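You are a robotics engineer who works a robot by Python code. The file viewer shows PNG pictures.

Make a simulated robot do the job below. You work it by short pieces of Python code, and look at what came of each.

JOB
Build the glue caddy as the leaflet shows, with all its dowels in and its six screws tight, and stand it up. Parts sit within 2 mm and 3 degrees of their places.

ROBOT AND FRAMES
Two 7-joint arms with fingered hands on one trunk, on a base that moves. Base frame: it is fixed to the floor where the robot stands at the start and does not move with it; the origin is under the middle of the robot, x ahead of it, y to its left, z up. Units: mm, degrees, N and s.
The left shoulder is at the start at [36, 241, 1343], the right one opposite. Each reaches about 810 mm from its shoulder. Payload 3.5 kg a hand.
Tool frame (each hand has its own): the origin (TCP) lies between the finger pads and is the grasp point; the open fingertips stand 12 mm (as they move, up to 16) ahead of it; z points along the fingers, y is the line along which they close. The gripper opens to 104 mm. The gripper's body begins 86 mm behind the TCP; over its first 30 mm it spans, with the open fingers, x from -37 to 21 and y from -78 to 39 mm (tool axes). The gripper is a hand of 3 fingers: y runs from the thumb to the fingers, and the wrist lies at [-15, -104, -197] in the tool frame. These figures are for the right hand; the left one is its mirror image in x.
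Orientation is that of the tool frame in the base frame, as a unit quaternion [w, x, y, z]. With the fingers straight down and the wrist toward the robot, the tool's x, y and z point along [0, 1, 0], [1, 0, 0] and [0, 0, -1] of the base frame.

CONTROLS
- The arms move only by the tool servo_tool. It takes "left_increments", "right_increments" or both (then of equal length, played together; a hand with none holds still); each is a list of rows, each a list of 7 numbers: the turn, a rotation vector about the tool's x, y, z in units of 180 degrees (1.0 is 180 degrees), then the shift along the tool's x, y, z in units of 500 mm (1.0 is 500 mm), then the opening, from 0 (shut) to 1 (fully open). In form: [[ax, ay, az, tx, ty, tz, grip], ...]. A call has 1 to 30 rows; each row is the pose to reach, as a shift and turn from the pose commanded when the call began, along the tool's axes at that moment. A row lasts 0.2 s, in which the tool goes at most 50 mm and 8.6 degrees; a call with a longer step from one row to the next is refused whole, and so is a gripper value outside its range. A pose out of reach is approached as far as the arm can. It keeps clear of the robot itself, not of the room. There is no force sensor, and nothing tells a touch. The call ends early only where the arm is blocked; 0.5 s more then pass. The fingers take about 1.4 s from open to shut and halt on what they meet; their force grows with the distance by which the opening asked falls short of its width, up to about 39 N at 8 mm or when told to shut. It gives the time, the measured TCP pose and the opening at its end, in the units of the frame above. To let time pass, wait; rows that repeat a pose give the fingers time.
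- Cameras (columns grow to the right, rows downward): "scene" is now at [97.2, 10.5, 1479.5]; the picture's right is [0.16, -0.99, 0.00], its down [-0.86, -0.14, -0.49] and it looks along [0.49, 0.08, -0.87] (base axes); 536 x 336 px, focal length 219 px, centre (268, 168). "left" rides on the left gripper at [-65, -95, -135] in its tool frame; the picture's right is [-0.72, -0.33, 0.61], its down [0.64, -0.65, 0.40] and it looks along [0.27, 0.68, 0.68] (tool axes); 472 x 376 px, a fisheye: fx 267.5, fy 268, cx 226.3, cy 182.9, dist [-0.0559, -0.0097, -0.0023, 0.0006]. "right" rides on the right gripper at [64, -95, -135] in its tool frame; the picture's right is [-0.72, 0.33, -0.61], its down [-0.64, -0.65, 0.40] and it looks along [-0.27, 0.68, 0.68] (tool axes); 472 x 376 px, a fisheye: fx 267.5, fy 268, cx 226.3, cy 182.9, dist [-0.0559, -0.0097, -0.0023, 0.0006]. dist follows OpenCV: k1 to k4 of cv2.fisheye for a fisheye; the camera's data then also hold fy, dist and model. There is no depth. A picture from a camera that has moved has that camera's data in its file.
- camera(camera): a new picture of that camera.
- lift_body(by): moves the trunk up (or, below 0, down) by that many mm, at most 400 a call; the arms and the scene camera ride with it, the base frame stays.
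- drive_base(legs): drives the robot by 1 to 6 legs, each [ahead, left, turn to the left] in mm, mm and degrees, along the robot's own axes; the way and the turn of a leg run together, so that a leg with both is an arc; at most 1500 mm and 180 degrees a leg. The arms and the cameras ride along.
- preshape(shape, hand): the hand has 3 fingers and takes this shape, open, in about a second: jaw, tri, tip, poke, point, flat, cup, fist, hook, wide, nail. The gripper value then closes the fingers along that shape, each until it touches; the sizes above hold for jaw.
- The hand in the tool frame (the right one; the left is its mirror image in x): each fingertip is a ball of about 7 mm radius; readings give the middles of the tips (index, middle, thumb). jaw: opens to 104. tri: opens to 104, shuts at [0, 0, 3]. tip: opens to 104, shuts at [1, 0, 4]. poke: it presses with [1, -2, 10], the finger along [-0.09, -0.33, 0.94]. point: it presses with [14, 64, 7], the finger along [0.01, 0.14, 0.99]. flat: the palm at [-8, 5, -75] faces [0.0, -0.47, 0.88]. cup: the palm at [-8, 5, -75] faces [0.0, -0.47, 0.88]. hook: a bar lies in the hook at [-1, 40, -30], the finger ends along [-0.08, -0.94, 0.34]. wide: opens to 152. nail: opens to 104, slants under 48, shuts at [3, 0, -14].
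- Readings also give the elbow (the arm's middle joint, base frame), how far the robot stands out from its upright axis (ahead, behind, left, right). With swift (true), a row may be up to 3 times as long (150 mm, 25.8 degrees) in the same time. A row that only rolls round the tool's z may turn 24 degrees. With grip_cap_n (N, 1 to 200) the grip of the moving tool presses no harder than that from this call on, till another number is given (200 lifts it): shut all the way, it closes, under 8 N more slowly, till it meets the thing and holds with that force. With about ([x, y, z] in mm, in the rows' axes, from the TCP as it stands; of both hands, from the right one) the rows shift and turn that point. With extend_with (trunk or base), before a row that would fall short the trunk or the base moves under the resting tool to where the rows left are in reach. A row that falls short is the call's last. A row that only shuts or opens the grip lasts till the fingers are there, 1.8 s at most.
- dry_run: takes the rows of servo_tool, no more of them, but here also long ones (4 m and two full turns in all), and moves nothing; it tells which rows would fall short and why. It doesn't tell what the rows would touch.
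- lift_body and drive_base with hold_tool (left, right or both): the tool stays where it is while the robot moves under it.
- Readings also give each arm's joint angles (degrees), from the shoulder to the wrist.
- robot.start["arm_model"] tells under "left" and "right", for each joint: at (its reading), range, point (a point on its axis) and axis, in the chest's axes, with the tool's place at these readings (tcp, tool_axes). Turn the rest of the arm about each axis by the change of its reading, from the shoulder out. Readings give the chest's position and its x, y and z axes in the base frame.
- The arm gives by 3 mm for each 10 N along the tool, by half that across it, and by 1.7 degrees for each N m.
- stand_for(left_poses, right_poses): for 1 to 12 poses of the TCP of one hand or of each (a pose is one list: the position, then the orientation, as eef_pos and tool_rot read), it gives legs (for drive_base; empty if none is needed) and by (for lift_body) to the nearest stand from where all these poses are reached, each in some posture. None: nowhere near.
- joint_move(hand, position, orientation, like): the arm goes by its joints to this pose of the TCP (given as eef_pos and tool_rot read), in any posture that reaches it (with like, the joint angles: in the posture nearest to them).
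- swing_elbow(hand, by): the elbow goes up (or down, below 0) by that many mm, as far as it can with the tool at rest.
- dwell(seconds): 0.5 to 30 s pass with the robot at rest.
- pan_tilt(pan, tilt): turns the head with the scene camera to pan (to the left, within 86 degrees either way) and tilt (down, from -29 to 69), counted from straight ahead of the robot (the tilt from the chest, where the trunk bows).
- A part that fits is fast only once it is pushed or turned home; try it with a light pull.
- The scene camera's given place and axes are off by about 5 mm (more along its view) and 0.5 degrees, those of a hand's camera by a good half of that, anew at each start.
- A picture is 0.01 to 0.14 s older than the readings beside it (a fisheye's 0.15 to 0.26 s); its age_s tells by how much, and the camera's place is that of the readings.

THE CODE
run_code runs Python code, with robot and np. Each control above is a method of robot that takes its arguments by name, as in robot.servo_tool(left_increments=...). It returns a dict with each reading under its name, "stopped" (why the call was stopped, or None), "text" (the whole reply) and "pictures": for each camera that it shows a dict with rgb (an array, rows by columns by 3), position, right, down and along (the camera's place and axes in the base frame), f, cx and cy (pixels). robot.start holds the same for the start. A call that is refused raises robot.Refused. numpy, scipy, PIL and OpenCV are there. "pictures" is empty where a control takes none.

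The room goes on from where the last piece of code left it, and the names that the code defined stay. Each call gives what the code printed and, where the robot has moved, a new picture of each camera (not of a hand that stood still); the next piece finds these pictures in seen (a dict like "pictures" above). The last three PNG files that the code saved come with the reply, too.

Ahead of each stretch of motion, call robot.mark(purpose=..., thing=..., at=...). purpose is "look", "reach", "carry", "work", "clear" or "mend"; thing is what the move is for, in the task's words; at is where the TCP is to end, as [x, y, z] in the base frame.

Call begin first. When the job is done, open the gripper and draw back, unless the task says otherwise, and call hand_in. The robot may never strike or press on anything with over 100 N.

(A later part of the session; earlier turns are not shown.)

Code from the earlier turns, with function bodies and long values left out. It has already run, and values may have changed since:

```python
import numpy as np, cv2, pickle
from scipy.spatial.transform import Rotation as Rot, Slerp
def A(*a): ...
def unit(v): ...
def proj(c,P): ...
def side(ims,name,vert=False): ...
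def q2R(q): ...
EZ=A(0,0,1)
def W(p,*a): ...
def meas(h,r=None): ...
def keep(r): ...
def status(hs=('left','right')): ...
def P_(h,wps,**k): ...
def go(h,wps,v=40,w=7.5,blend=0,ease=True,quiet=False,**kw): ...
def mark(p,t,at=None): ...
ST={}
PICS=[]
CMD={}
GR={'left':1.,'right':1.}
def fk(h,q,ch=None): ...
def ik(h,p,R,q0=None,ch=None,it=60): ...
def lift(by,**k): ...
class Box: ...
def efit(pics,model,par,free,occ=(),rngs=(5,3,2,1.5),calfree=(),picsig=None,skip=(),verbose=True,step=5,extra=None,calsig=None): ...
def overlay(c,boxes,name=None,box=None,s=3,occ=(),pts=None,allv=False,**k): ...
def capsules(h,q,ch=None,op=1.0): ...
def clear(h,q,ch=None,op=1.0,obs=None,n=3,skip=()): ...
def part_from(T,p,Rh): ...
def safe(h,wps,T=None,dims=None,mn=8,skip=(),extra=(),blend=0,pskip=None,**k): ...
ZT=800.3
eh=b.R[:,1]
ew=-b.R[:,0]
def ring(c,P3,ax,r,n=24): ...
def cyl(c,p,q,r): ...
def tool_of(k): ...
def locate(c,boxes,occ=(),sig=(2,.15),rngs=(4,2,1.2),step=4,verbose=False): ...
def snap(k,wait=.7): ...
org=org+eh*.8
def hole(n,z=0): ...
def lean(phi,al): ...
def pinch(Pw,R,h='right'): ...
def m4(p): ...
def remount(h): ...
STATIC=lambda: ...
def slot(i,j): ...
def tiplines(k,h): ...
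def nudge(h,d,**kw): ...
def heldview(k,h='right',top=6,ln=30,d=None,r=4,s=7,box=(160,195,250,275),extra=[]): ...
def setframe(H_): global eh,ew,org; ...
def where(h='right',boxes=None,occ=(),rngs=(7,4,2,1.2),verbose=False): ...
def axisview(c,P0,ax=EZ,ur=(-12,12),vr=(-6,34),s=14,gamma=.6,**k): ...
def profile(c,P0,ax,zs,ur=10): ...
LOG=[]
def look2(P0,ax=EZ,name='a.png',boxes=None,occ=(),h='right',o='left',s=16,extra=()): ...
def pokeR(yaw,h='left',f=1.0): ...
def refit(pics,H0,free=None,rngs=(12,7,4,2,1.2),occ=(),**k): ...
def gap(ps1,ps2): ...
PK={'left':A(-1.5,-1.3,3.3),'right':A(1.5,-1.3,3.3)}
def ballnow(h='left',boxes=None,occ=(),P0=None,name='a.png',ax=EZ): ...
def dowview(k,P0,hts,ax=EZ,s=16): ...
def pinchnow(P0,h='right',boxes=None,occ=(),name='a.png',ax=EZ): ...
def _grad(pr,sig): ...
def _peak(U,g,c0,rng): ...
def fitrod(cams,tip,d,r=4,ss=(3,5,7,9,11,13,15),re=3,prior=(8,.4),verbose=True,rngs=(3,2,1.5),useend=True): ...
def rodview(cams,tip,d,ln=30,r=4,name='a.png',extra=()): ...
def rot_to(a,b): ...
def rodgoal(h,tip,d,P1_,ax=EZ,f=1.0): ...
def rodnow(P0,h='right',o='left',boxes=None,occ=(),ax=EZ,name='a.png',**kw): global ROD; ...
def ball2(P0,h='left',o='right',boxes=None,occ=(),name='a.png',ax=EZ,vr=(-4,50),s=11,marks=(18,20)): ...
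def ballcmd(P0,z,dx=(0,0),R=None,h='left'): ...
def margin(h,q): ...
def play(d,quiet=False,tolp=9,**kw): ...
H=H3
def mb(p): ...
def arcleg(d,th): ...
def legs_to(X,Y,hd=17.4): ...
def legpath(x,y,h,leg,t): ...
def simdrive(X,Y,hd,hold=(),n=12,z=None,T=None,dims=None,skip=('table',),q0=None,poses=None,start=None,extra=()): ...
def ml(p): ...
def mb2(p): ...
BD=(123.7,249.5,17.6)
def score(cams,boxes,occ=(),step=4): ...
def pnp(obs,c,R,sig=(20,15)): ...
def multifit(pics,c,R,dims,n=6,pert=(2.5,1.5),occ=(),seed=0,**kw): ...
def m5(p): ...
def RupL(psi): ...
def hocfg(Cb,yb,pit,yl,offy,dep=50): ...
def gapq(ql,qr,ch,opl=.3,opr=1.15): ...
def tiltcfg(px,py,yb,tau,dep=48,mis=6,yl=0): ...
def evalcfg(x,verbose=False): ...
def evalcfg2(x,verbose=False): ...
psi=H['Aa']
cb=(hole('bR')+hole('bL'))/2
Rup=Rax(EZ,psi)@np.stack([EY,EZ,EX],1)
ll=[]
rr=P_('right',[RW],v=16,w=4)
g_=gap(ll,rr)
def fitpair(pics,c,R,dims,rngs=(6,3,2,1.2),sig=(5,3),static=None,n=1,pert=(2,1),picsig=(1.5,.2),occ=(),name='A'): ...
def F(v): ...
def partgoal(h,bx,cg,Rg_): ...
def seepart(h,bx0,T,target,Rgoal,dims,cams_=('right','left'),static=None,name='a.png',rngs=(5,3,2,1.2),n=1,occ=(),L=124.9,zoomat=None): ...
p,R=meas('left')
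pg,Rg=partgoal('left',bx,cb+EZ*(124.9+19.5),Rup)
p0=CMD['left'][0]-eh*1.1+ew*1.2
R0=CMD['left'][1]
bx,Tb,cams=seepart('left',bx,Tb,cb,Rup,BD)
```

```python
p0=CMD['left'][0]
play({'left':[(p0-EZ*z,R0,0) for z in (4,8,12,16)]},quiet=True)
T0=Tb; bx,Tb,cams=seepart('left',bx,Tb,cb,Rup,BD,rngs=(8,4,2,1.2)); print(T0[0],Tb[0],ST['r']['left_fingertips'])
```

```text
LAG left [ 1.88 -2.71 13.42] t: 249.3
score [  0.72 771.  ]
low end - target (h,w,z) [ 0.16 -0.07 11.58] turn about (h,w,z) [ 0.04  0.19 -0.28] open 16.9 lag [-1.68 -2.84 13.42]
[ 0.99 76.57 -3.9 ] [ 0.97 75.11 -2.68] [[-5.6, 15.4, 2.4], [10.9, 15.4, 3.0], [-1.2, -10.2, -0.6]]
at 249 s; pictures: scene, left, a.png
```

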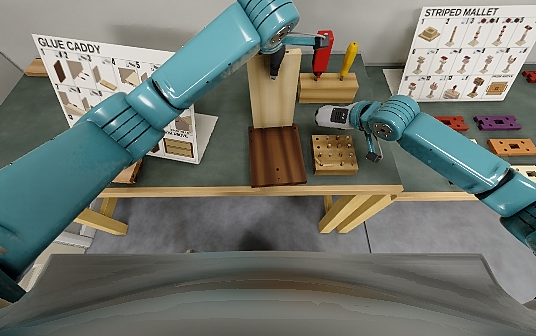

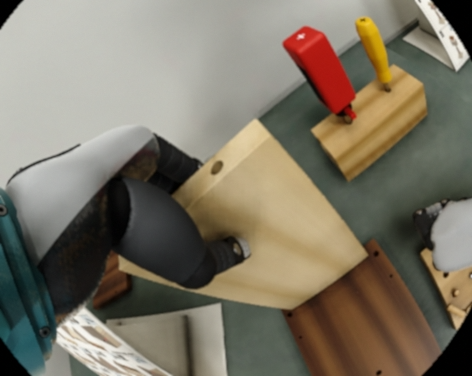

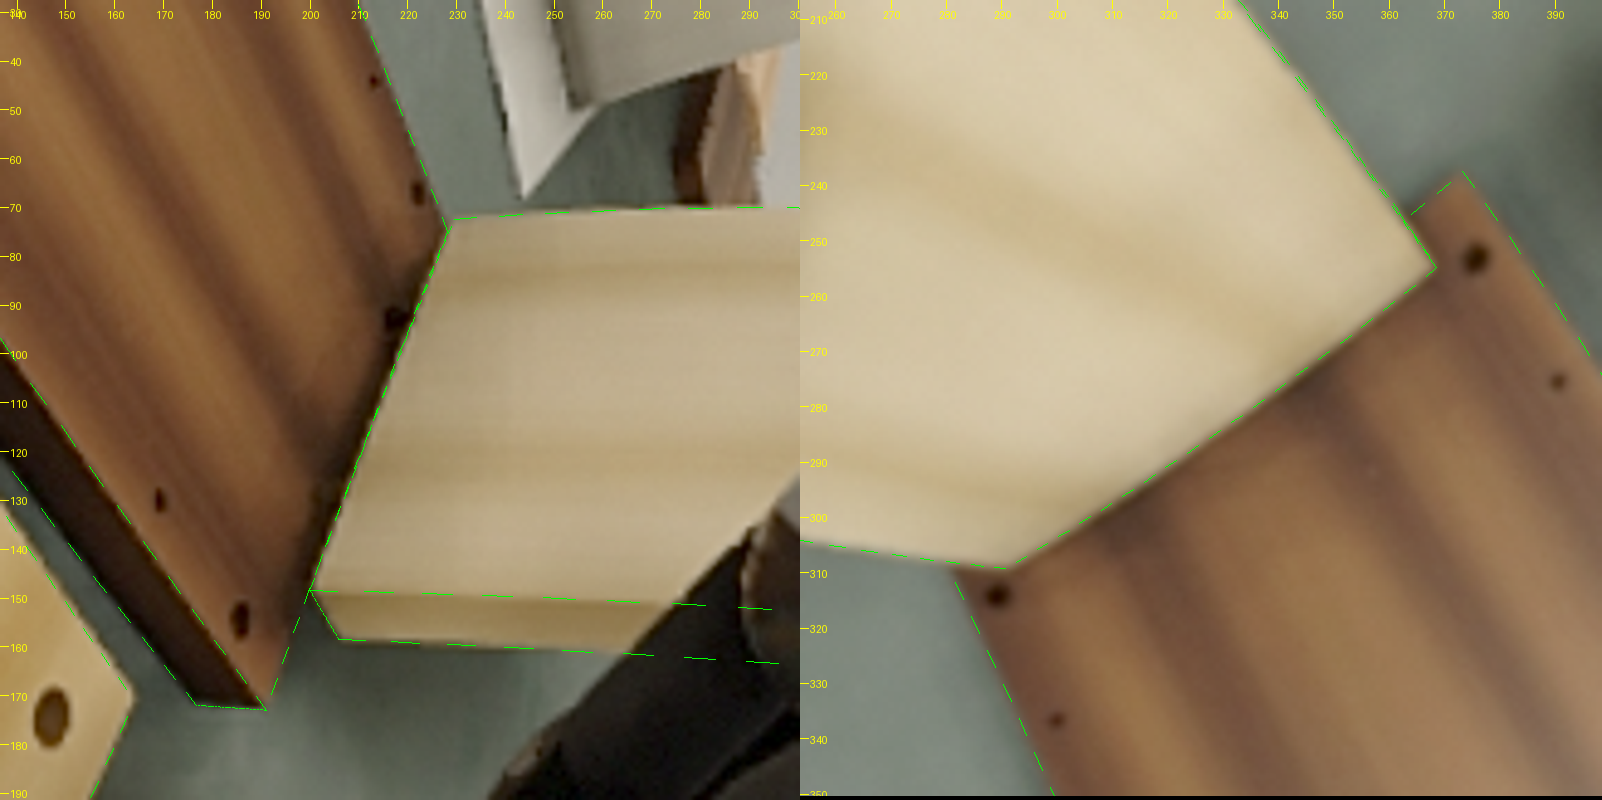

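```python
p0=CMD['left'][0]+ew*1.0
play({'left':[(p0-EZ*z,R0,0) for z in (3,6,9)]},quiet=True,tolp=40)
T0=Tb; bx,Tb,cams=seepart('left',bx,Tb,cb,Rup,BD,rngs=(8,4,2,1.2)); print(T0[0],Tb[0],ST['r']['left_fingertips'])
```

```text
score [  0.74 752.  ]
low end - target (h,w,z) [-0.05 -0.07  9.47] turn about (h,w,z) [ 0.    0.16 -0.33] open 18.1 lag [-2.16 -4.79 17.22]
[ 0.97 75.11 -2.68] [ 0.14 72.02 -2.3 ] [[-5.3, 14.7, 3.1], [11.9, 16.4, 2.3], [-1.2, -10.2, -0.6]]
at 250 s; pictures: scene, left, a.png
```

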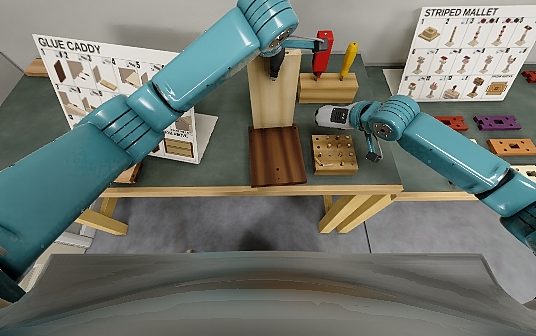

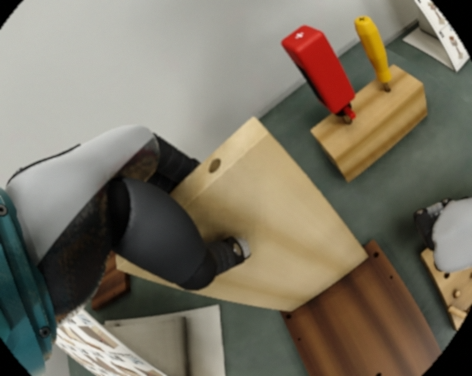

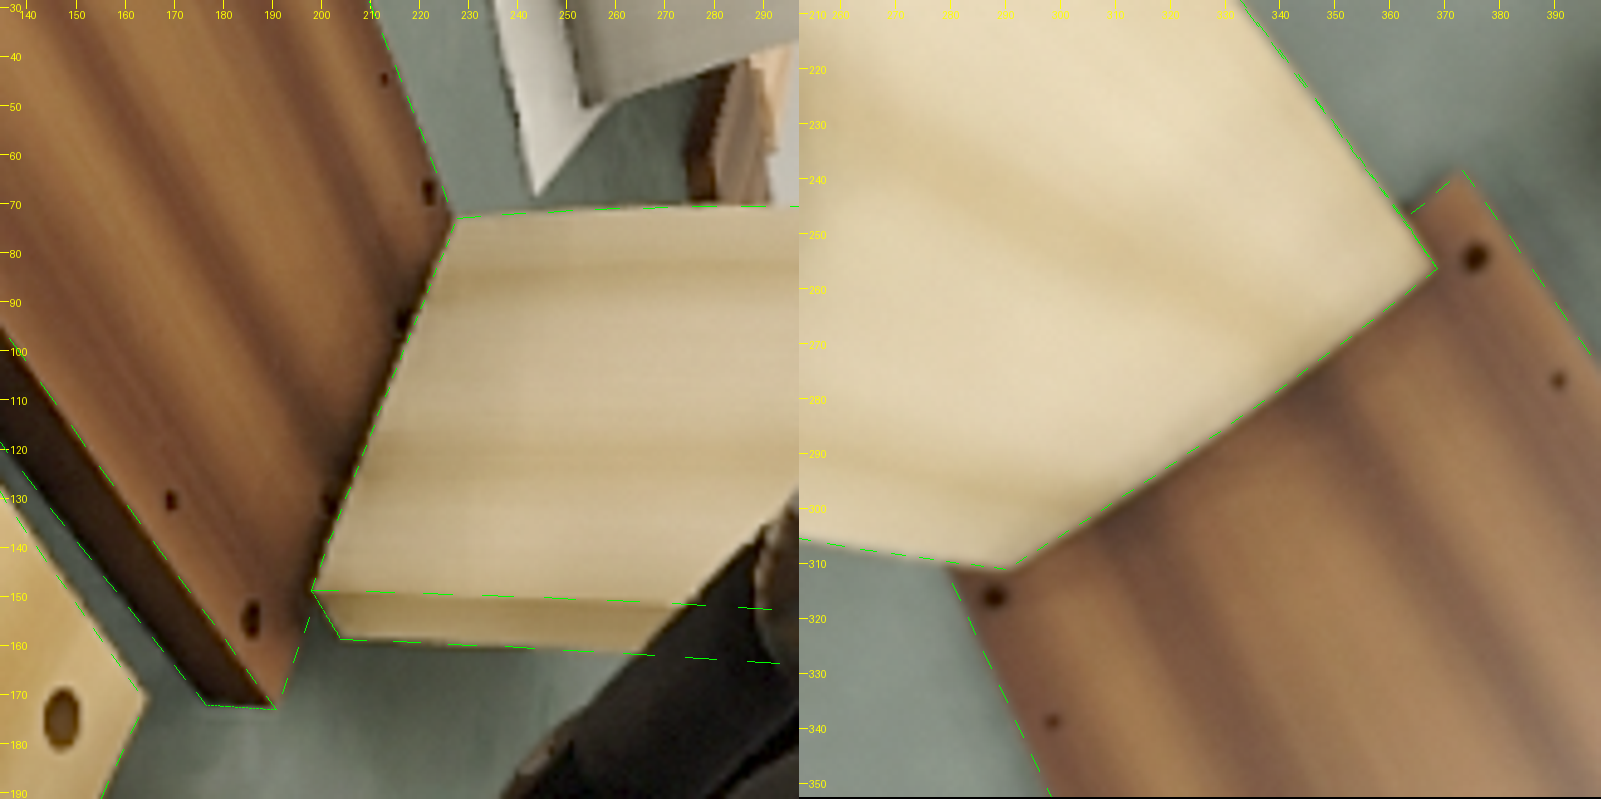

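```python
pm,Rm=meas('left'); p0=CMD['left'][0]; pe=pm+EZ*2
mark('clear','bottom board',pe+EZ*85)
play({'left':[((p0+pe)/2,R0,0),(pe,R0,0),(pe,R0,.2),(pe,R0,.38),(pe,R0,.45)]},quiet=True)
print(ST['r']['left_opening'])
lift(88)
keep(robot.preshape(shape='poke',hand='left')); GR['left']=1.0
ztop=ZT+18+9.5+249.8
for yw in (45,52,60):
    Rl_=pokeR(psi-yw); Rr_=pokeR(psi+yw,'right')
    pl_=cb+ew*46; pl_[2]=ztop+7; pr_=cb-ew*46; pr_[2]=ztop+7
    ql,e1,_=ik('left',pl_-Rl_@PK['left'],Rl_); qr,e2,_=ik('right',pr_-Rr_@PK['right'],Rr_)
    print(yw,round(e1,1),ql.round(),round(e2,1),qr.round(),gapq(ql,qr,None,0,0),clear('left',ql,None,0,n=1),clear('right',qr,None,0,n=1))
```

```text
45.7
left bench [ 494.24 -444.02 1111.5 ] off [0. 0. 0.] ang [0. 0. 0.] open 46.0 q [55.1, -9.4, -38.8, 79.0, -0.6, -96.8, 43.5] elbow [ 213. -253. 1170.]
right bench [ 461.05 -599.09  975.4 ] off [0. 0. 0.] ang [0. 0. 0.] open 0.0 q [38.7, 42.5, -53.8, 101.0, 41.9, -41.1, -38.1] elbow [ 115. -853. 1148.]
t 253.9 robot bench [ -71.88 -420.65] head 17.0 chest z 1334.8 stopped None
45 0.0 [ 43.  16. -33.  93.  43. -62.  -1.] 0.0 [ 52.  26. -43.  86.  67. -54. -13.] [(39, 'fing', 'fing'), (68, 'fing', 'thumb'), (68, 'thumb', 'fing')] [(116, 'palm', 'leaf')] [(136, 'fing', 'red')]
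52 0.1 [ 45.  16. -32.  89.  53. -62. -11.] 0.0 [ 55.  26. -46.  80.  78. -55. -25.] [(35, 'fing', 'fing'), (66, 'fing', 'thumb'), (66, 'thumb', 'fing')] [(112, 'palm', 'leaf')] [(138, 'fing', 'red')]
60 0.0 [ 48.  15. -32.  83.  62. -64. -23.] 0.0 [ 59.  25. -48.  72.  89. -58. -38.] [(31, 'fing', 'fing'), (64, 'fing', 'thumb'), (64, 'thumb', 'fing')] [(108, 'palm', 'leaf')] [(138, 'palm', 'red')]
at 256 s; pictures: scene, right, left
```

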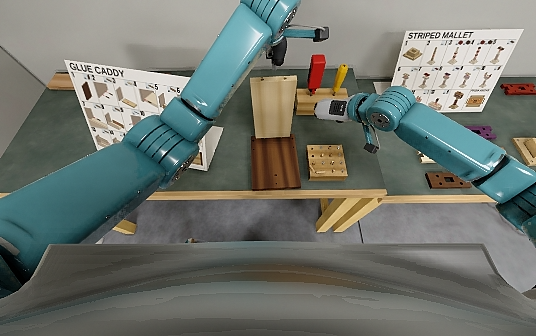

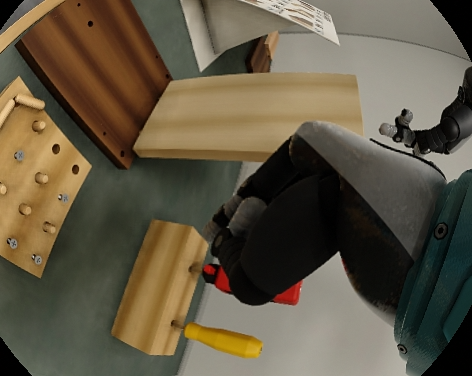

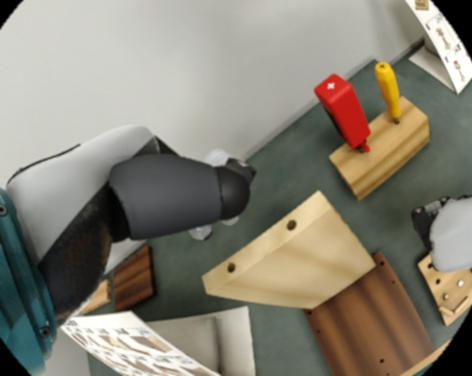

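```python
PARTS={'bottom':(9,0,18,124),'railR':(40,-71,80,18),'railL':(40,71,80,18),'handle':(180,0,60,18)}
HAVE=['bottom']; H['gap']=9.5; H['last']=0
def asm(p):
    b=m4(p)[0]; eh_=b.R[:,1]; ew_=-b.R[:,0]; o=b.c-eh_*105; o[2]=ZT+18; Rc=np.stack([eh_,-ew_,EZ],1) if np.linalg.det(np.stack([eh_,ew_,EZ],1))<0 else np.stack([eh_,ew_,EZ],1)
    out=[]
    for i,n in enumerate(HAVE):
        h_,w_,dh,dw=PARTS[n]; g=p['gap'] if i==len(HAVE)-1 else 0
        out.append(Box(n,o+eh_*h_+ew_*w_+EZ*(125+g),Rc,(dh-.35,dw-.35,249.7)))
    return out
def m6(p): return m4(p)+asm(p)
def STATIC(): return m6(H)
def seeasm(cams_=('right','left','scene'),rngs=(5,3,2,1.2),name='a.png',free=None,occ=(),upd=True,s=2):
    global H,psi,cb
    pics=[snap(k_) for k_ in cams_]
    pp,_,cams=efit(pics,m6,H,free or dict(AX=3,AY=3,Aa=2,gap=4),rngs=rngs,picsig=(1.2,.15),occ=occ,step=4)
    if upd: H=pp; setframe(H); psi=H['Aa']; cb=(hole('bR')+hole('bL'))/2
    if name: side([overlay(c_,m6(pp),None,s=s,gamma=.7) for c_ in cams if c_['name']!='scene'],name)
    return cams
cams=seeasm()
Rl_=pokeR(psi-50); Rr_=pokeR(psi+50,'right')
def topcmd(h,w_,z,h_=9,dx=(0,0)):
    R_={'left':Rl_,'right':Rr_}[h]; return (org+eh*(h_+dx[0])+ew*(w_+dx[1])+EZ*(250+z)-R_@PK[h],R_,1.)
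g0=H['gap']
wl=[topcmd('left',46,g0+32),topcmd('left',46,g0+14)]
wr=[(W(470,-570,1085),lean(62,12),1.),topcmd('right',-50,g0+36),topcmd('right',-46,g0+14)]
safe('left',wl,extra=asm(H),blend=6,mn=5); safe('right',wr,extra=asm(H),blend=12,mn=5)
ll=P_('left',wl,v=14,w=6,blend=6); rr=P_('right',wr,v=26,w=6.5,blend=12); g_=gap(ll,rr); print(g_,len(ll),len(rr)); assert g_[0]>12
mark('reach','bottom board',wl[-1][0])
play({'left':ll,'right':rr})
cams=seeasm(name='b.png')
def balls(cams):
    out={}
    for c_ in cams:
        if c_['name']=='scene': continue
        p,R=tool_of(c_); h=c_['name']; out[h]=F(p+R@PK[h]-org)-A(0,0,250)
        print(h,'ball(h,w,z)',out[h],'read',F(p+R@A(ST['r'][h+'_fingertips'][0])-org)-A(0,0,250),'lag',F(p-CMD[h][0]))
    return out
balls(cams)
```

```text
AX=400.84(0.28) AY=-447.98(0.15) Aa=2.76(0.09) gap=8.73(0.25)
resid [(194, 421, 0.1), (195, 270, 0.18), (196, 202, 0.13)]
arm [(31, 'thumb', 'bottom'), (53, 'fing', 'bottom'), (64, 'palm', 'bottom')] ik 0.1
arm [(-3, 'fing', 'bottom'), (31, 'thumb', 'bottom'), (64, 'palm', 'bottom')] ik 0.1
Traceback (most recent call last):
  File "code148", line 26, in <module>
    safe('left',wl,extra=asm(H),blend=6,mn=5); safe('right',wr,extra=asm(H),blend=12,mn=5)
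                                               ~~~~^^^^^^^^^^^^^^^^^^^^^^^^^^^^^^^^^^^^^^^
  File "code48", line 9, in safe
    assert w[0][0]>=mn,'arm clearance'
           ^^^^^^^^^^^
AssertionError: arm clearance
at 256 s; pictures: scene, a.png
```

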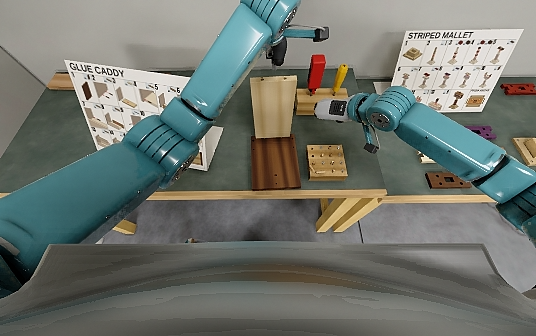

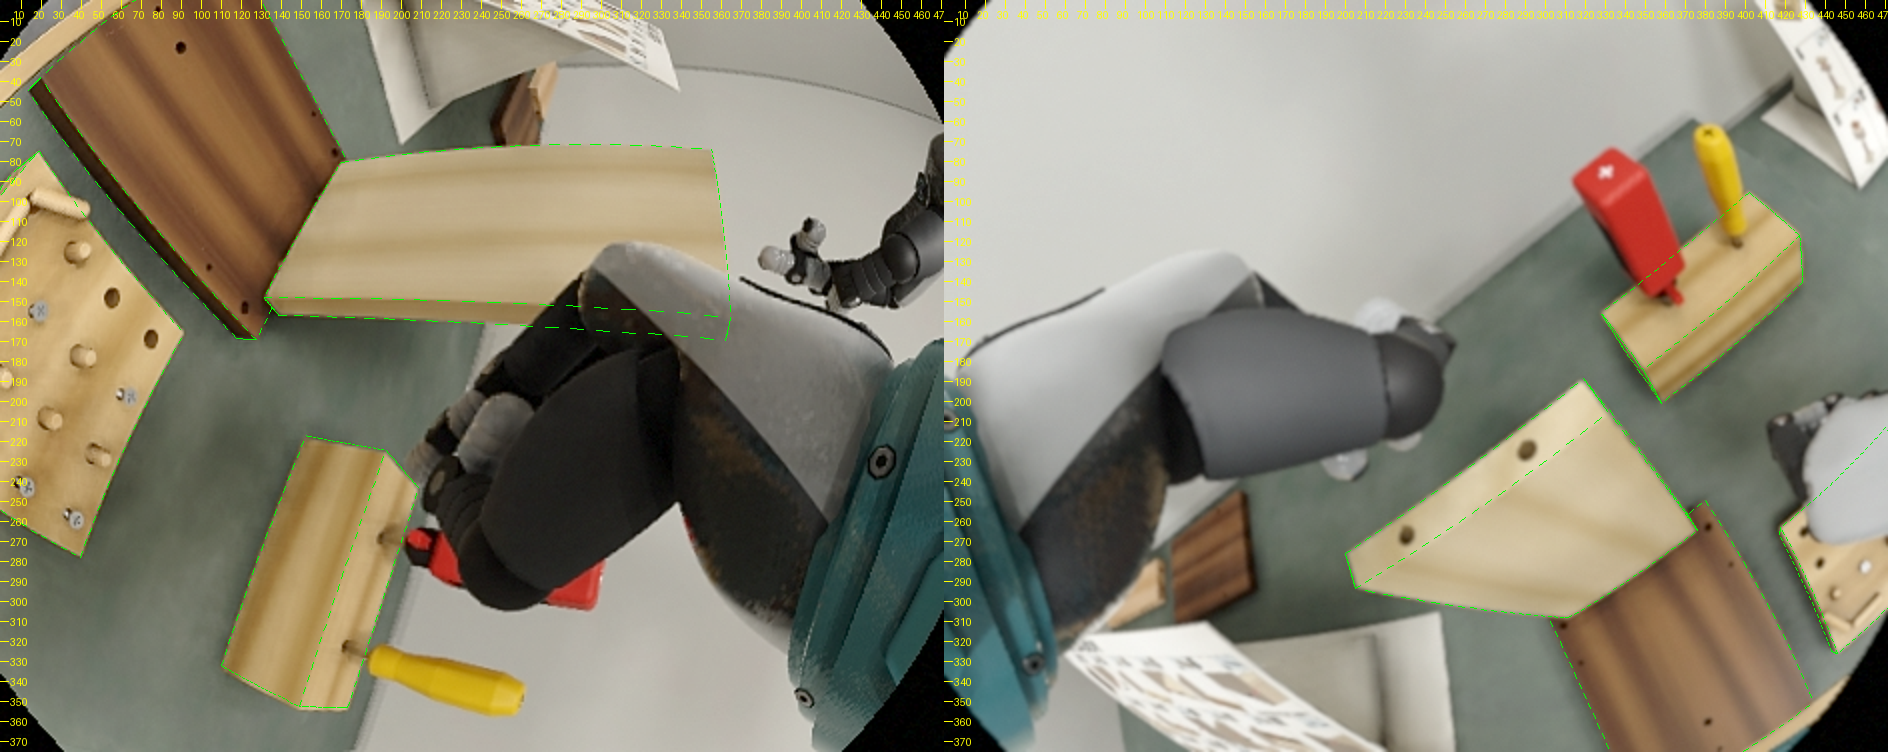

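```python
_caps0=capsules
SHAPE={}
def capsules(h,q,ch=None,op=1.0):
    sh=SHAPE.get(h) or ST['r'][h+'_shape']
    return _caps0(h,q,ch,0 if sh=='poke' else op*1.4 if sh=='wide' and op<=1 else op)
safe('right',wr,extra=asm(H),blend=12,mn=5)
ll=P_('left',wl,v=14,w=6,blend=6); rr=P_('right',wr,v=26,w=6.5,blend=12); g_=gap(ll,rr); print(g_,len(ll),len(rr)); assert g_[0]>12
mark('reach','bottom board',wl[-1][0])
play({'left':ll,'right':rr})
cams=seeasm(name='b.png')
def balls(cams):
    out={}
    for c_ in cams:
        if c_['name']=='scene': continue
        p,R=tool_of(c_); h=c_['name']; out[h]=F(p+R@PK[h]-org)-A(0,0,250)
        print(h,'ball(h,w,z)',out[h],'read',F(p+R@A(ST['r'][h+'_fingertips'][0])-org)-A(0,0,250),'lag',F(p-CMD[h][0]))
    return out
balls(cams)
```

```text
arm [(22, 'thumb', 'bottom'), (28, 'fing', 'bottom'), (64, 'palm', 'bottom')] ik 0.1
(36, 11, 'fing', 'fing') 13 12
left bench [ 494.71 -394.7  1097.8 ] off [-0.42 -0.07  3.38] ang [-0.04 -0.52  0.19] open 0.1 q [50.0, 21.6, -41.0, 89.7, 56.3, -56.8, -4.7] elbow [ 196.  -92. 1156.]
right bench [ 500.77 -492.07 1097.1 ] off [ 0.95 -0.07  2.68] ang [-0.1  -0.    0.18] open 0.0 q [52.8, 24.4, -40.6, 83.0, 70.6, -57.5, -19.6] elbow [ 193. -774. 1171.]
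t 258.6 robot bench [ -71.88 -420.65] head 17.0 chest z 1336.8 stopped None
AX=400.60(0.33) AY=-447.56(0.31) Aa=3.02(0.12) gap=8.24(0.36)
resid [(197, 263, 0.15), (198, 317, 0.19), (199, 206, 0.15)]
right ball(h,w,z) [  7.97 -46.77  24.36] read [  8.72 -46.65  24.97] lag [-1.04  0.11  1.64]
left ball(h,w,z) [ 9.74 46.45 26.41] read [10.58 46.8  27.27] lag [1.19 1.33 3.68]
at 259 s; pictures: scene, right, left, b.png
```

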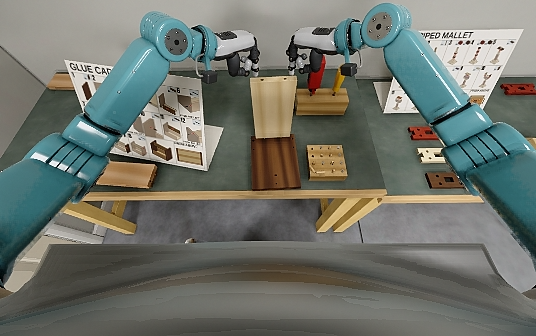

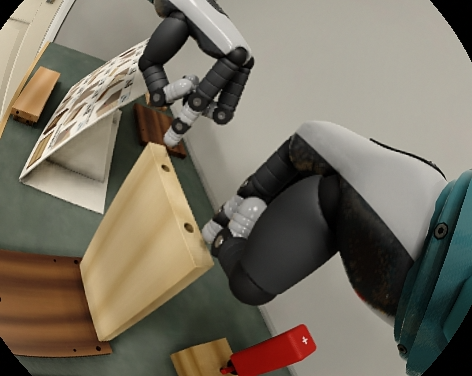

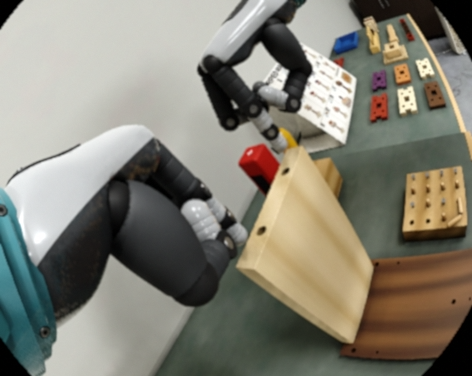

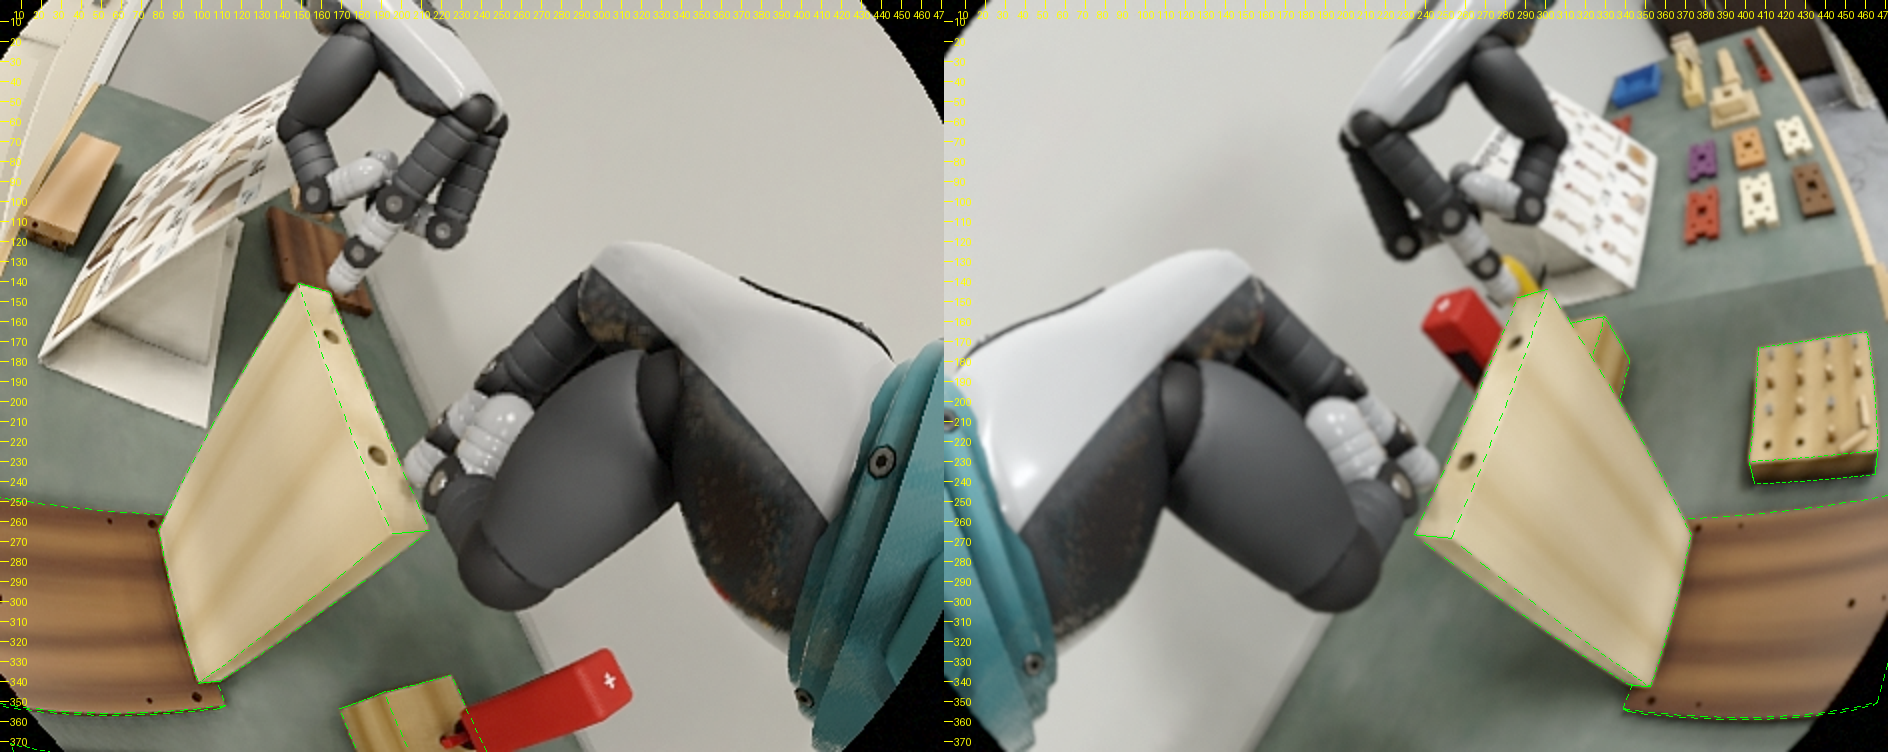

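```python
def pressrows(h,w_,zs,z0,zoff=0,h_=9,dx0=(0,0),k=.13):
    R_={'left':Rl_,'right':Rr_}[h]; inw=-unit(R_[:,1]*A(1,1,0)); out=[]
    for z in zs:
        p,_,g=topcmd(h,w_,z+zoff,h_,dx0); out.append((p+inw*k*max(0,z0-z),R_,g))
    return out
zs=[17,12,7,2,-3,-7,-10,-12]
mark('work','bottom board',topcmd('left',46,4)[0])
play({'left':pressrows('left',46,zs,13,-2,dx0=(0,0)),'right':pressrows('right',-46,zs,13,0,dx0=(1.5,0))},quiet=True,tolp=40)
H['gap']=2; cams=seeasm(name='b.png'); balls(cams)
```

```text
AX=400.54(0.34) AY=-447.31(0.30) Aa=3.05(0.12) gap=3.83(0.34)
resid [(200, 253, 0.15), (201, 310, 0.19), (202, 205, 0.14)]
right ball(h,w,z) [ 12.15 -48.01   8.31] read [ 10.81 -45.59   8.58] lag [-0.39  0.67 20.28]
left ball(h,w,z) [12.2  48.89  8.43] read [11.37 47.59  8.99] lag [ 1.26  0.81 22.38]
at 261 s; pictures: scene, right, left, b.png
```

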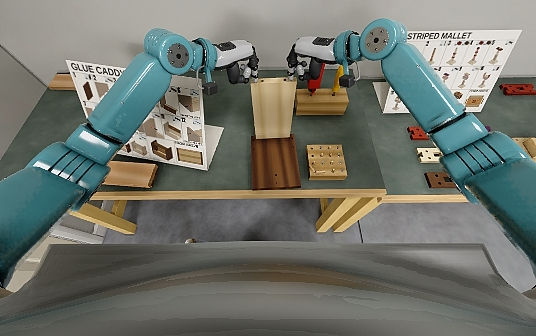

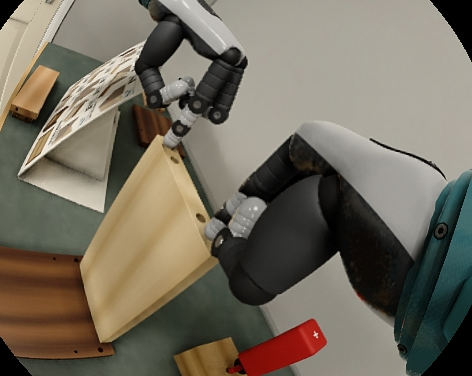

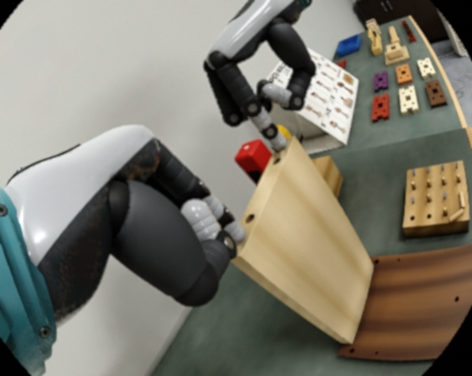

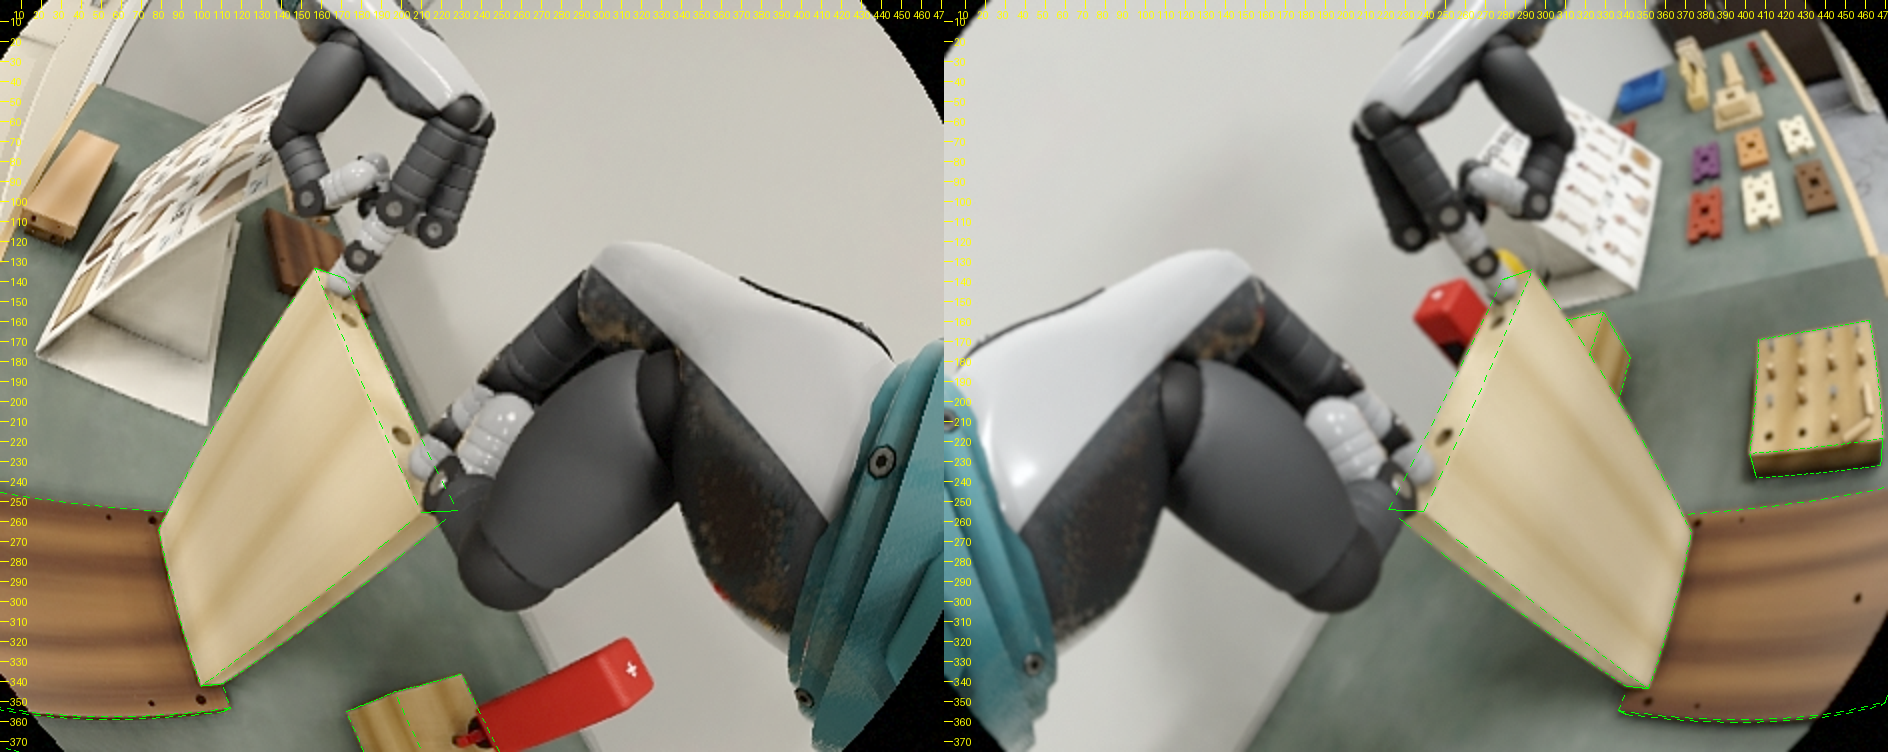

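```python
for i in (197,200): print(PICS[i]['chest position'],PICS[i]['chest axes'],PICS[i]['robot x, y, heading'])
status()
def J(h,q=None):
    q=A(q if q is not None else ST['r'][h+'_joint angles']); p,R,pts,axs=fk(h,q); return np.cross(axs,p-pts).T
for h in ('left','right'):
    print(h,'vertical lever of each joint',J(h)[2].round())
    qc,_,_=ik(h,*CMD[h]); print('  dq',(A(ST['r'][h+'_joint angles'])-qc).round(2))
q_=[l for l in LOG if l[0]=='right'][-1]
print(J('left',[40,15,-48,85,10,-45,35])[2].round())
for i in (129,131,133,135,137,139,141,143):
    c_=PICS[i]; print(i,c_['t'],c_['chest position'],c_['chest axes'][2],c_['left_eef_pos'])
```

```text
[73.9, -420.3, 1336.8] [[0.9557, 0.2906, -0.0471], [-0.2909, 0.9567, 0.0], [0.0451, 0.0137, 0.9989]] [57.2, -422.9, 17.0]
[69.7, -421.9, 1336.8] [[0.9558, 0.2907, -0.0433], [-0.2909, 0.9567, -0.0001], [0.0413, 0.0127, 0.9991]] [57.2, -422.9, 17.0]
left bench [ 491.63 -390.48 1079.5 ] off [-0.78  0.95 21.81] ang [-1.31 -1.77  0.19] open 0.1 q [47.0, 22.2, -40.9, 89.0, 56.6, -52.5, -7.5] elbow [ 184.  -89. 1147.]
right bench [ 497.86 -492.31 1080.1 ] off [ 1.6   1.46 20.41] ang [ 1.23 -1.44 -0.01] open 0.0 q [49.8, 24.6, -40.1, 82.5, 71.3, -54.1, -22.8] elbow [ 184. -777. 1156.]
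t 260.7 robot bench [ -71.88 -420.65] head 17.0 chest z 1336.8 stopped None
left vertical lever of each joint [ 530. -144.  332.  299.   47.  164.   16.]
  dq [ 0.09  1.15  1.12  3.49 -0.32 -0.44  1.58]
right vertical lever of each joint [ 537. -120.  341.  276.   82.  145.   16.]
  dq [ 0.53  0.68  0.87  2.45  0.09 -0.27  1.44]
[ 560. -168.  270.  365.  -47.  156.   15.]
129 185.5 [95.7, -420.5, 1249.4] [0.0912, 0.0281, 0.9954] [601.2, -245.0, 851.7]
131 186.3 [95.2, -420.5, 1249.4] [0.0908, 0.0281, 0.9955] [600.7, -244.5, 849.2]
133 187.7 [95.7, -421.0, 1248.5] [0.0906, 0.028, 0.9955] [600.1, -244.9, 847.0]
135 188.6 [95.4, -421.0, 1248.5] [0.0903, 0.028, 0.9955] [601.9, -245.0, 846.4]
137 190.1 [95.9, -421.1, 1248.5] [0.0907, 0.0279, 0.9955] [601.5, -244.5, 844.8]
139 190.9 [95.8, -421.4, 1248.5] [0.0906, 0.0276, 0.9955] [602.7, -244.1, 843.5]
141 191.7 [95.4, -421.2, 1248.6] [0.0903, 0.0277, 0.9955] [603.7, -243.4, 841.2]
143 192.3 [95.2, -421.3, 1248.6] [0.0901, 0.0277, 0.9955] [604.6, -244.7, 842.1]
at 261 s; pictures: none, as the robot has not moved
```

```python
Rp=pokeR(-20)
for i in list(range(125,144,2))+[147,149,151]:
    c_=PICS[i]; e=np.degrees(Rot.from_matrix(Rp.T@q2R(c_['left_tool_rot'])).as_rotvec()); print(i,c_['t'],e,np.linalg.norm(e).round(2),round(c_['left_eef_pos'][2],1))
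for h in ('left','right'): print(h,np.degrees(Rot.from_matrix(CMD[h][1].T@meas(h)[1]).as_rotvec()),np.degrees(Rot.from_matrix(CMD[h][1].T@q2R(PICS[197][h+'_tool_rot'])).as_rotvec()))
```

```text
125 179.0 [0.05 0.22 0.15] 0.27 890.1
127 184.2 [0.05 0.22 0.15] 0.27 859.7
129 185.5 [-0.36  0.13  0.24] 0.45 851.7
131 186.3 [-0.45  0.04  0.31] 0.55 849.2
133 187.7 [-0.79 -0.11  0.22] 0.83 847.0
135 188.6 [-0.95 -0.1   0.23] 0.99 846.4
137 190.1 [-1.36 -0.03  0.34] 1.4 844.8
139 190.9 [-1.52 -0.19  0.32] 1.57 843.5
141 191.7 [-1.86 -0.36  0.4 ] 1.93 841.2
143 192.3 [-1.94 -0.44  0.39] 2.02 842.1
147 194.5 [-0.03  0.3   0.17] 0.35 853.4
149 195.2 [-0.36  0.13  0.24] 0.45 847.3
151 197.1 [-1.95 -0.73  0.17] 2.09 842.3
left [-2.17  0.41  0.15] [-0.39  0.39 -0.02]
right [-1.84 -0.35 -0.29] [ 0.09 -0.   -0.18]
at 261 s; pictures: none, as the robot has not moved
```

```python
def pressmore(dz,hs=('left','right'),n=2,d=None):
    play({h:[(CMD[h][0]-EZ*(dz[h] if isinstance(dz,dict) else dz)*(i+1)/n+(0 if d is None else d[h]*(i+1)/n),CMD[h][1],GR[h]) for i in range(n)] for h in hs},quiet=True,tolp=40)
    cams=seeasm(name='b.png',rngs=(3,2,1.2)); balls(cams)
    print('wrist',[np.degrees(Rot.from_matrix(CMD[h][1].T@meas(h)[1]).as_rotvec()).round(2) for h in hs],[ST['r'][h+'_fingertips'][0] for h in hs],ST['r']['chest axes'][0][2]); return cams
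cams=pressmore(3.5)
```

```text
AX=400.60(0.34) AY=-447.41(0.30) Aa=3.07(0.12) gap=2.86(0.34)
resid [(203, 255, 0.16), (204, 312, 0.17), (205, 202, 0.14)]
right ball(h,w,z) [ 11.41 -47.62   6.75] read [ 11.54 -47.9    7.85] lag [-1.18  0.97 22.21]
left ball(h,w,z) [11.78 48.65  7.09] read [10.46 47.12  8.04] lag [ 0.8   0.5  24.53]
wrist [array([-2.36,  0.3 ,  0.14]), array([-2.08, -0.31, -0.28])] [[-2.0, 2.6, 3.8], [2.0, 0.5, 2.8]] -0.0429
at 262 s; pictures: scene, b.png
```

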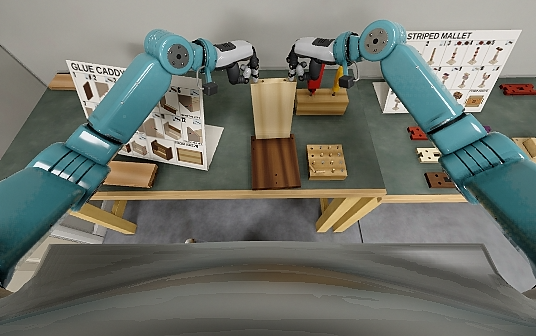

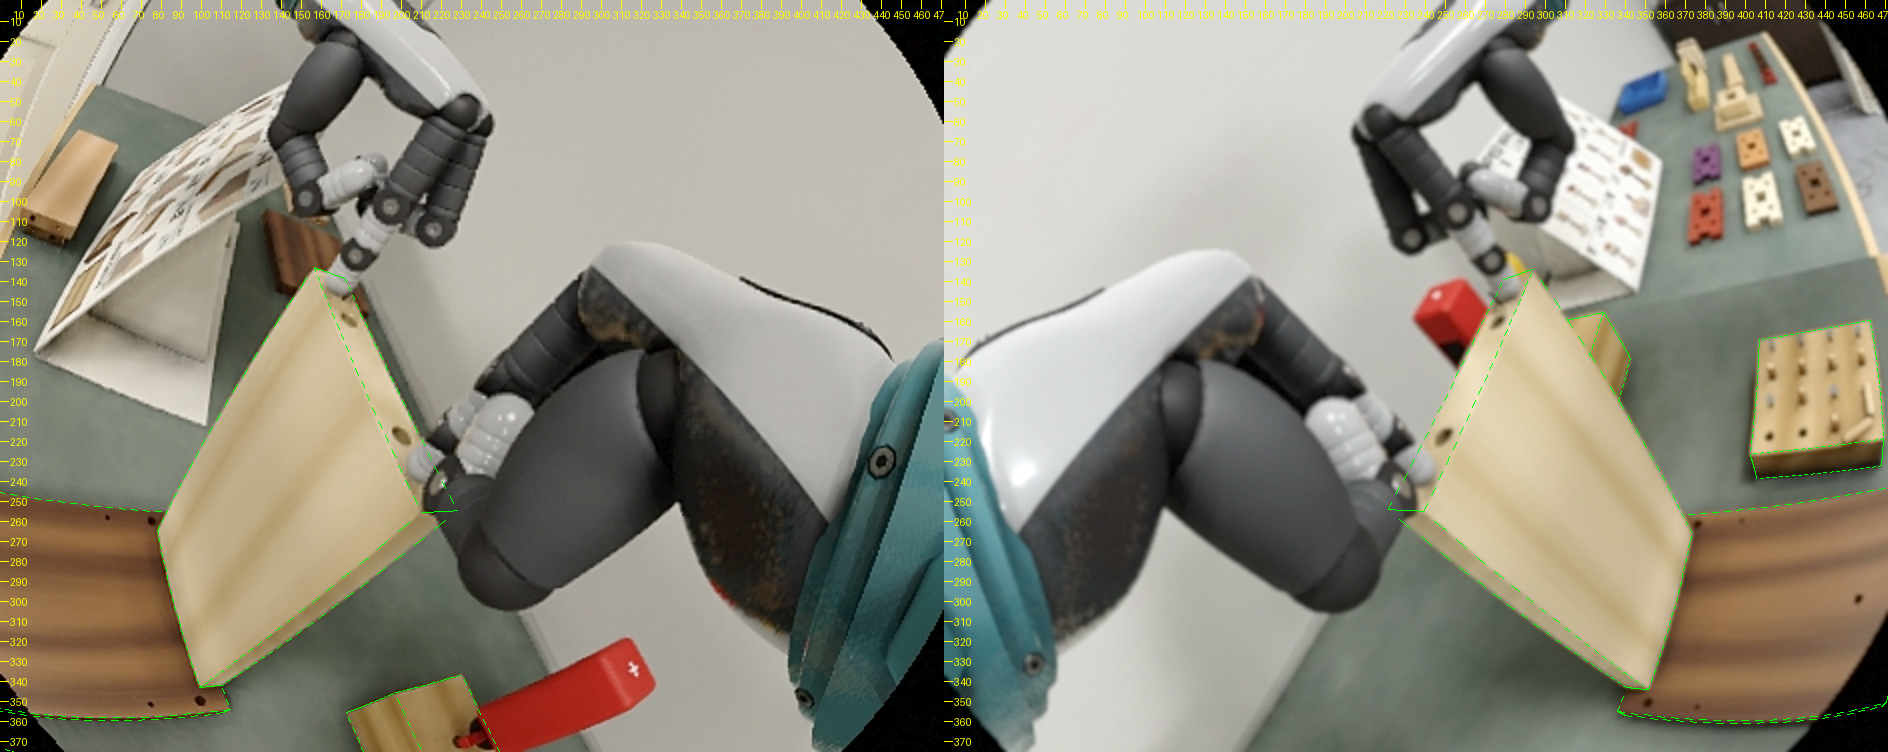

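```python
def rock(seq,hs=('left','right'),ax=None):
    ax=ew if ax is None else ax
    play({h:[(CMD[h][0]+ax*a-EZ*z,CMD[h][1],GR[h]) for a,z in seq] for h in hs},quiet=True,tolp=40)
    cams=seeasm(name='b.png',rngs=(3,2,1.2)); balls(cams)
    print('wrist',[np.degrees(Rot.from_matrix(CMD[h][1].T@meas(h)[1]).as_rotvec()).round(2) for h in hs],[ST['r'][h+'_fingertips'][0] for h in hs],ST['r']['chest axes'][0][2]); return cams
cams=rock([(2.5,.4),(4.5,.8),(4.5,1),(0,1.2),(-4.5,1.6),(-4.5,2),(0,2.2)])
```

```text
AX=400.49(0.34) AY=-447.14(0.31) Aa=3.03(0.12) gap=2.12(0.34)
resid [(206, 252, 0.13), (207, 313, 0.19), (208, 205, 0.13)]
right ball(h,w,z) [ 12.46 -48.21   6.34] read [ 10.76 -47.53   7.48] lag [-0.01  0.59 23.99]
left ball(h,w,z) [11.83 48.39  6.81] read [12.59 48.62  7.49] lag [ 0.9   0.45 26.46]
wrist [array([-2.2 ,  0.28,  0.03]), array([-2.31, -0.27, -0.28])] [[-2.5, 0.0, 3.1], [1.2, 2.3, 3.4]] -0.0429
at 264 s; pictures: scene, b.png
```

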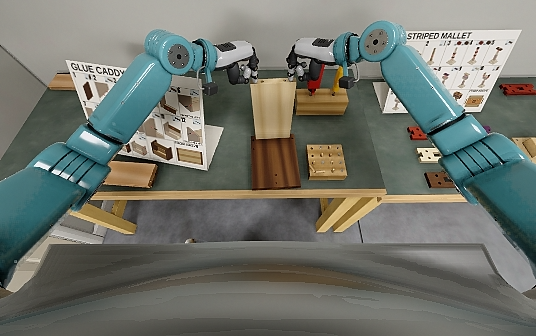

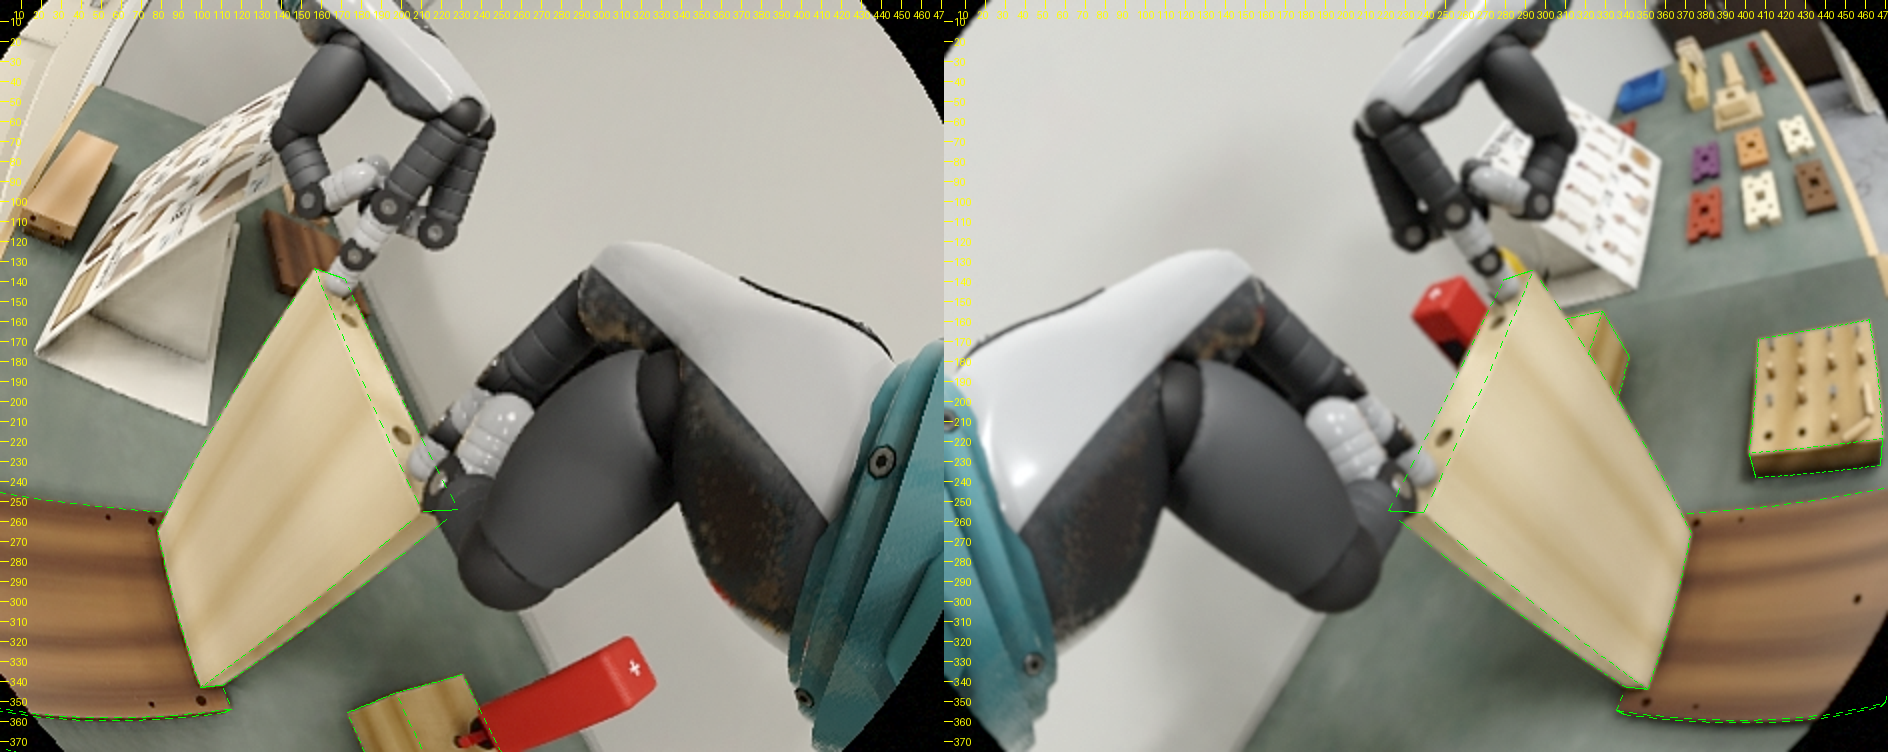

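```python
cams=pressmore({'left':3,'right':3.6},d={'left':-eh*.4,'right':-eh*.4})
```

```text
AX=400.54(0.34) AY=-447.17(0.31) Aa=3.03(0.12) gap=1.04(0.34)
resid [(209, 249, 0.15), (210, 307, 0.16), (211, 207, 0.14)]
right ball(h,w,z) [ 11.9  -47.59   4.73] read [ 11.69 -46.79   5.64] lag [-0.18  1.16 25.98]
left ball(h,w,z) [11.6  48.22  5.47] read [12.36 48.46  6.15] lag [ 1.03  0.26 28.11]
wrist [array([-2.36,  0.3 ,  0.14]), array([-2.46, -0.48, -0.32])] [[-2.5, 0.0, 3.1], [2.4, 1.4, 3.4]] -0.0425
at 264 s; pictures: scene, b.png
```

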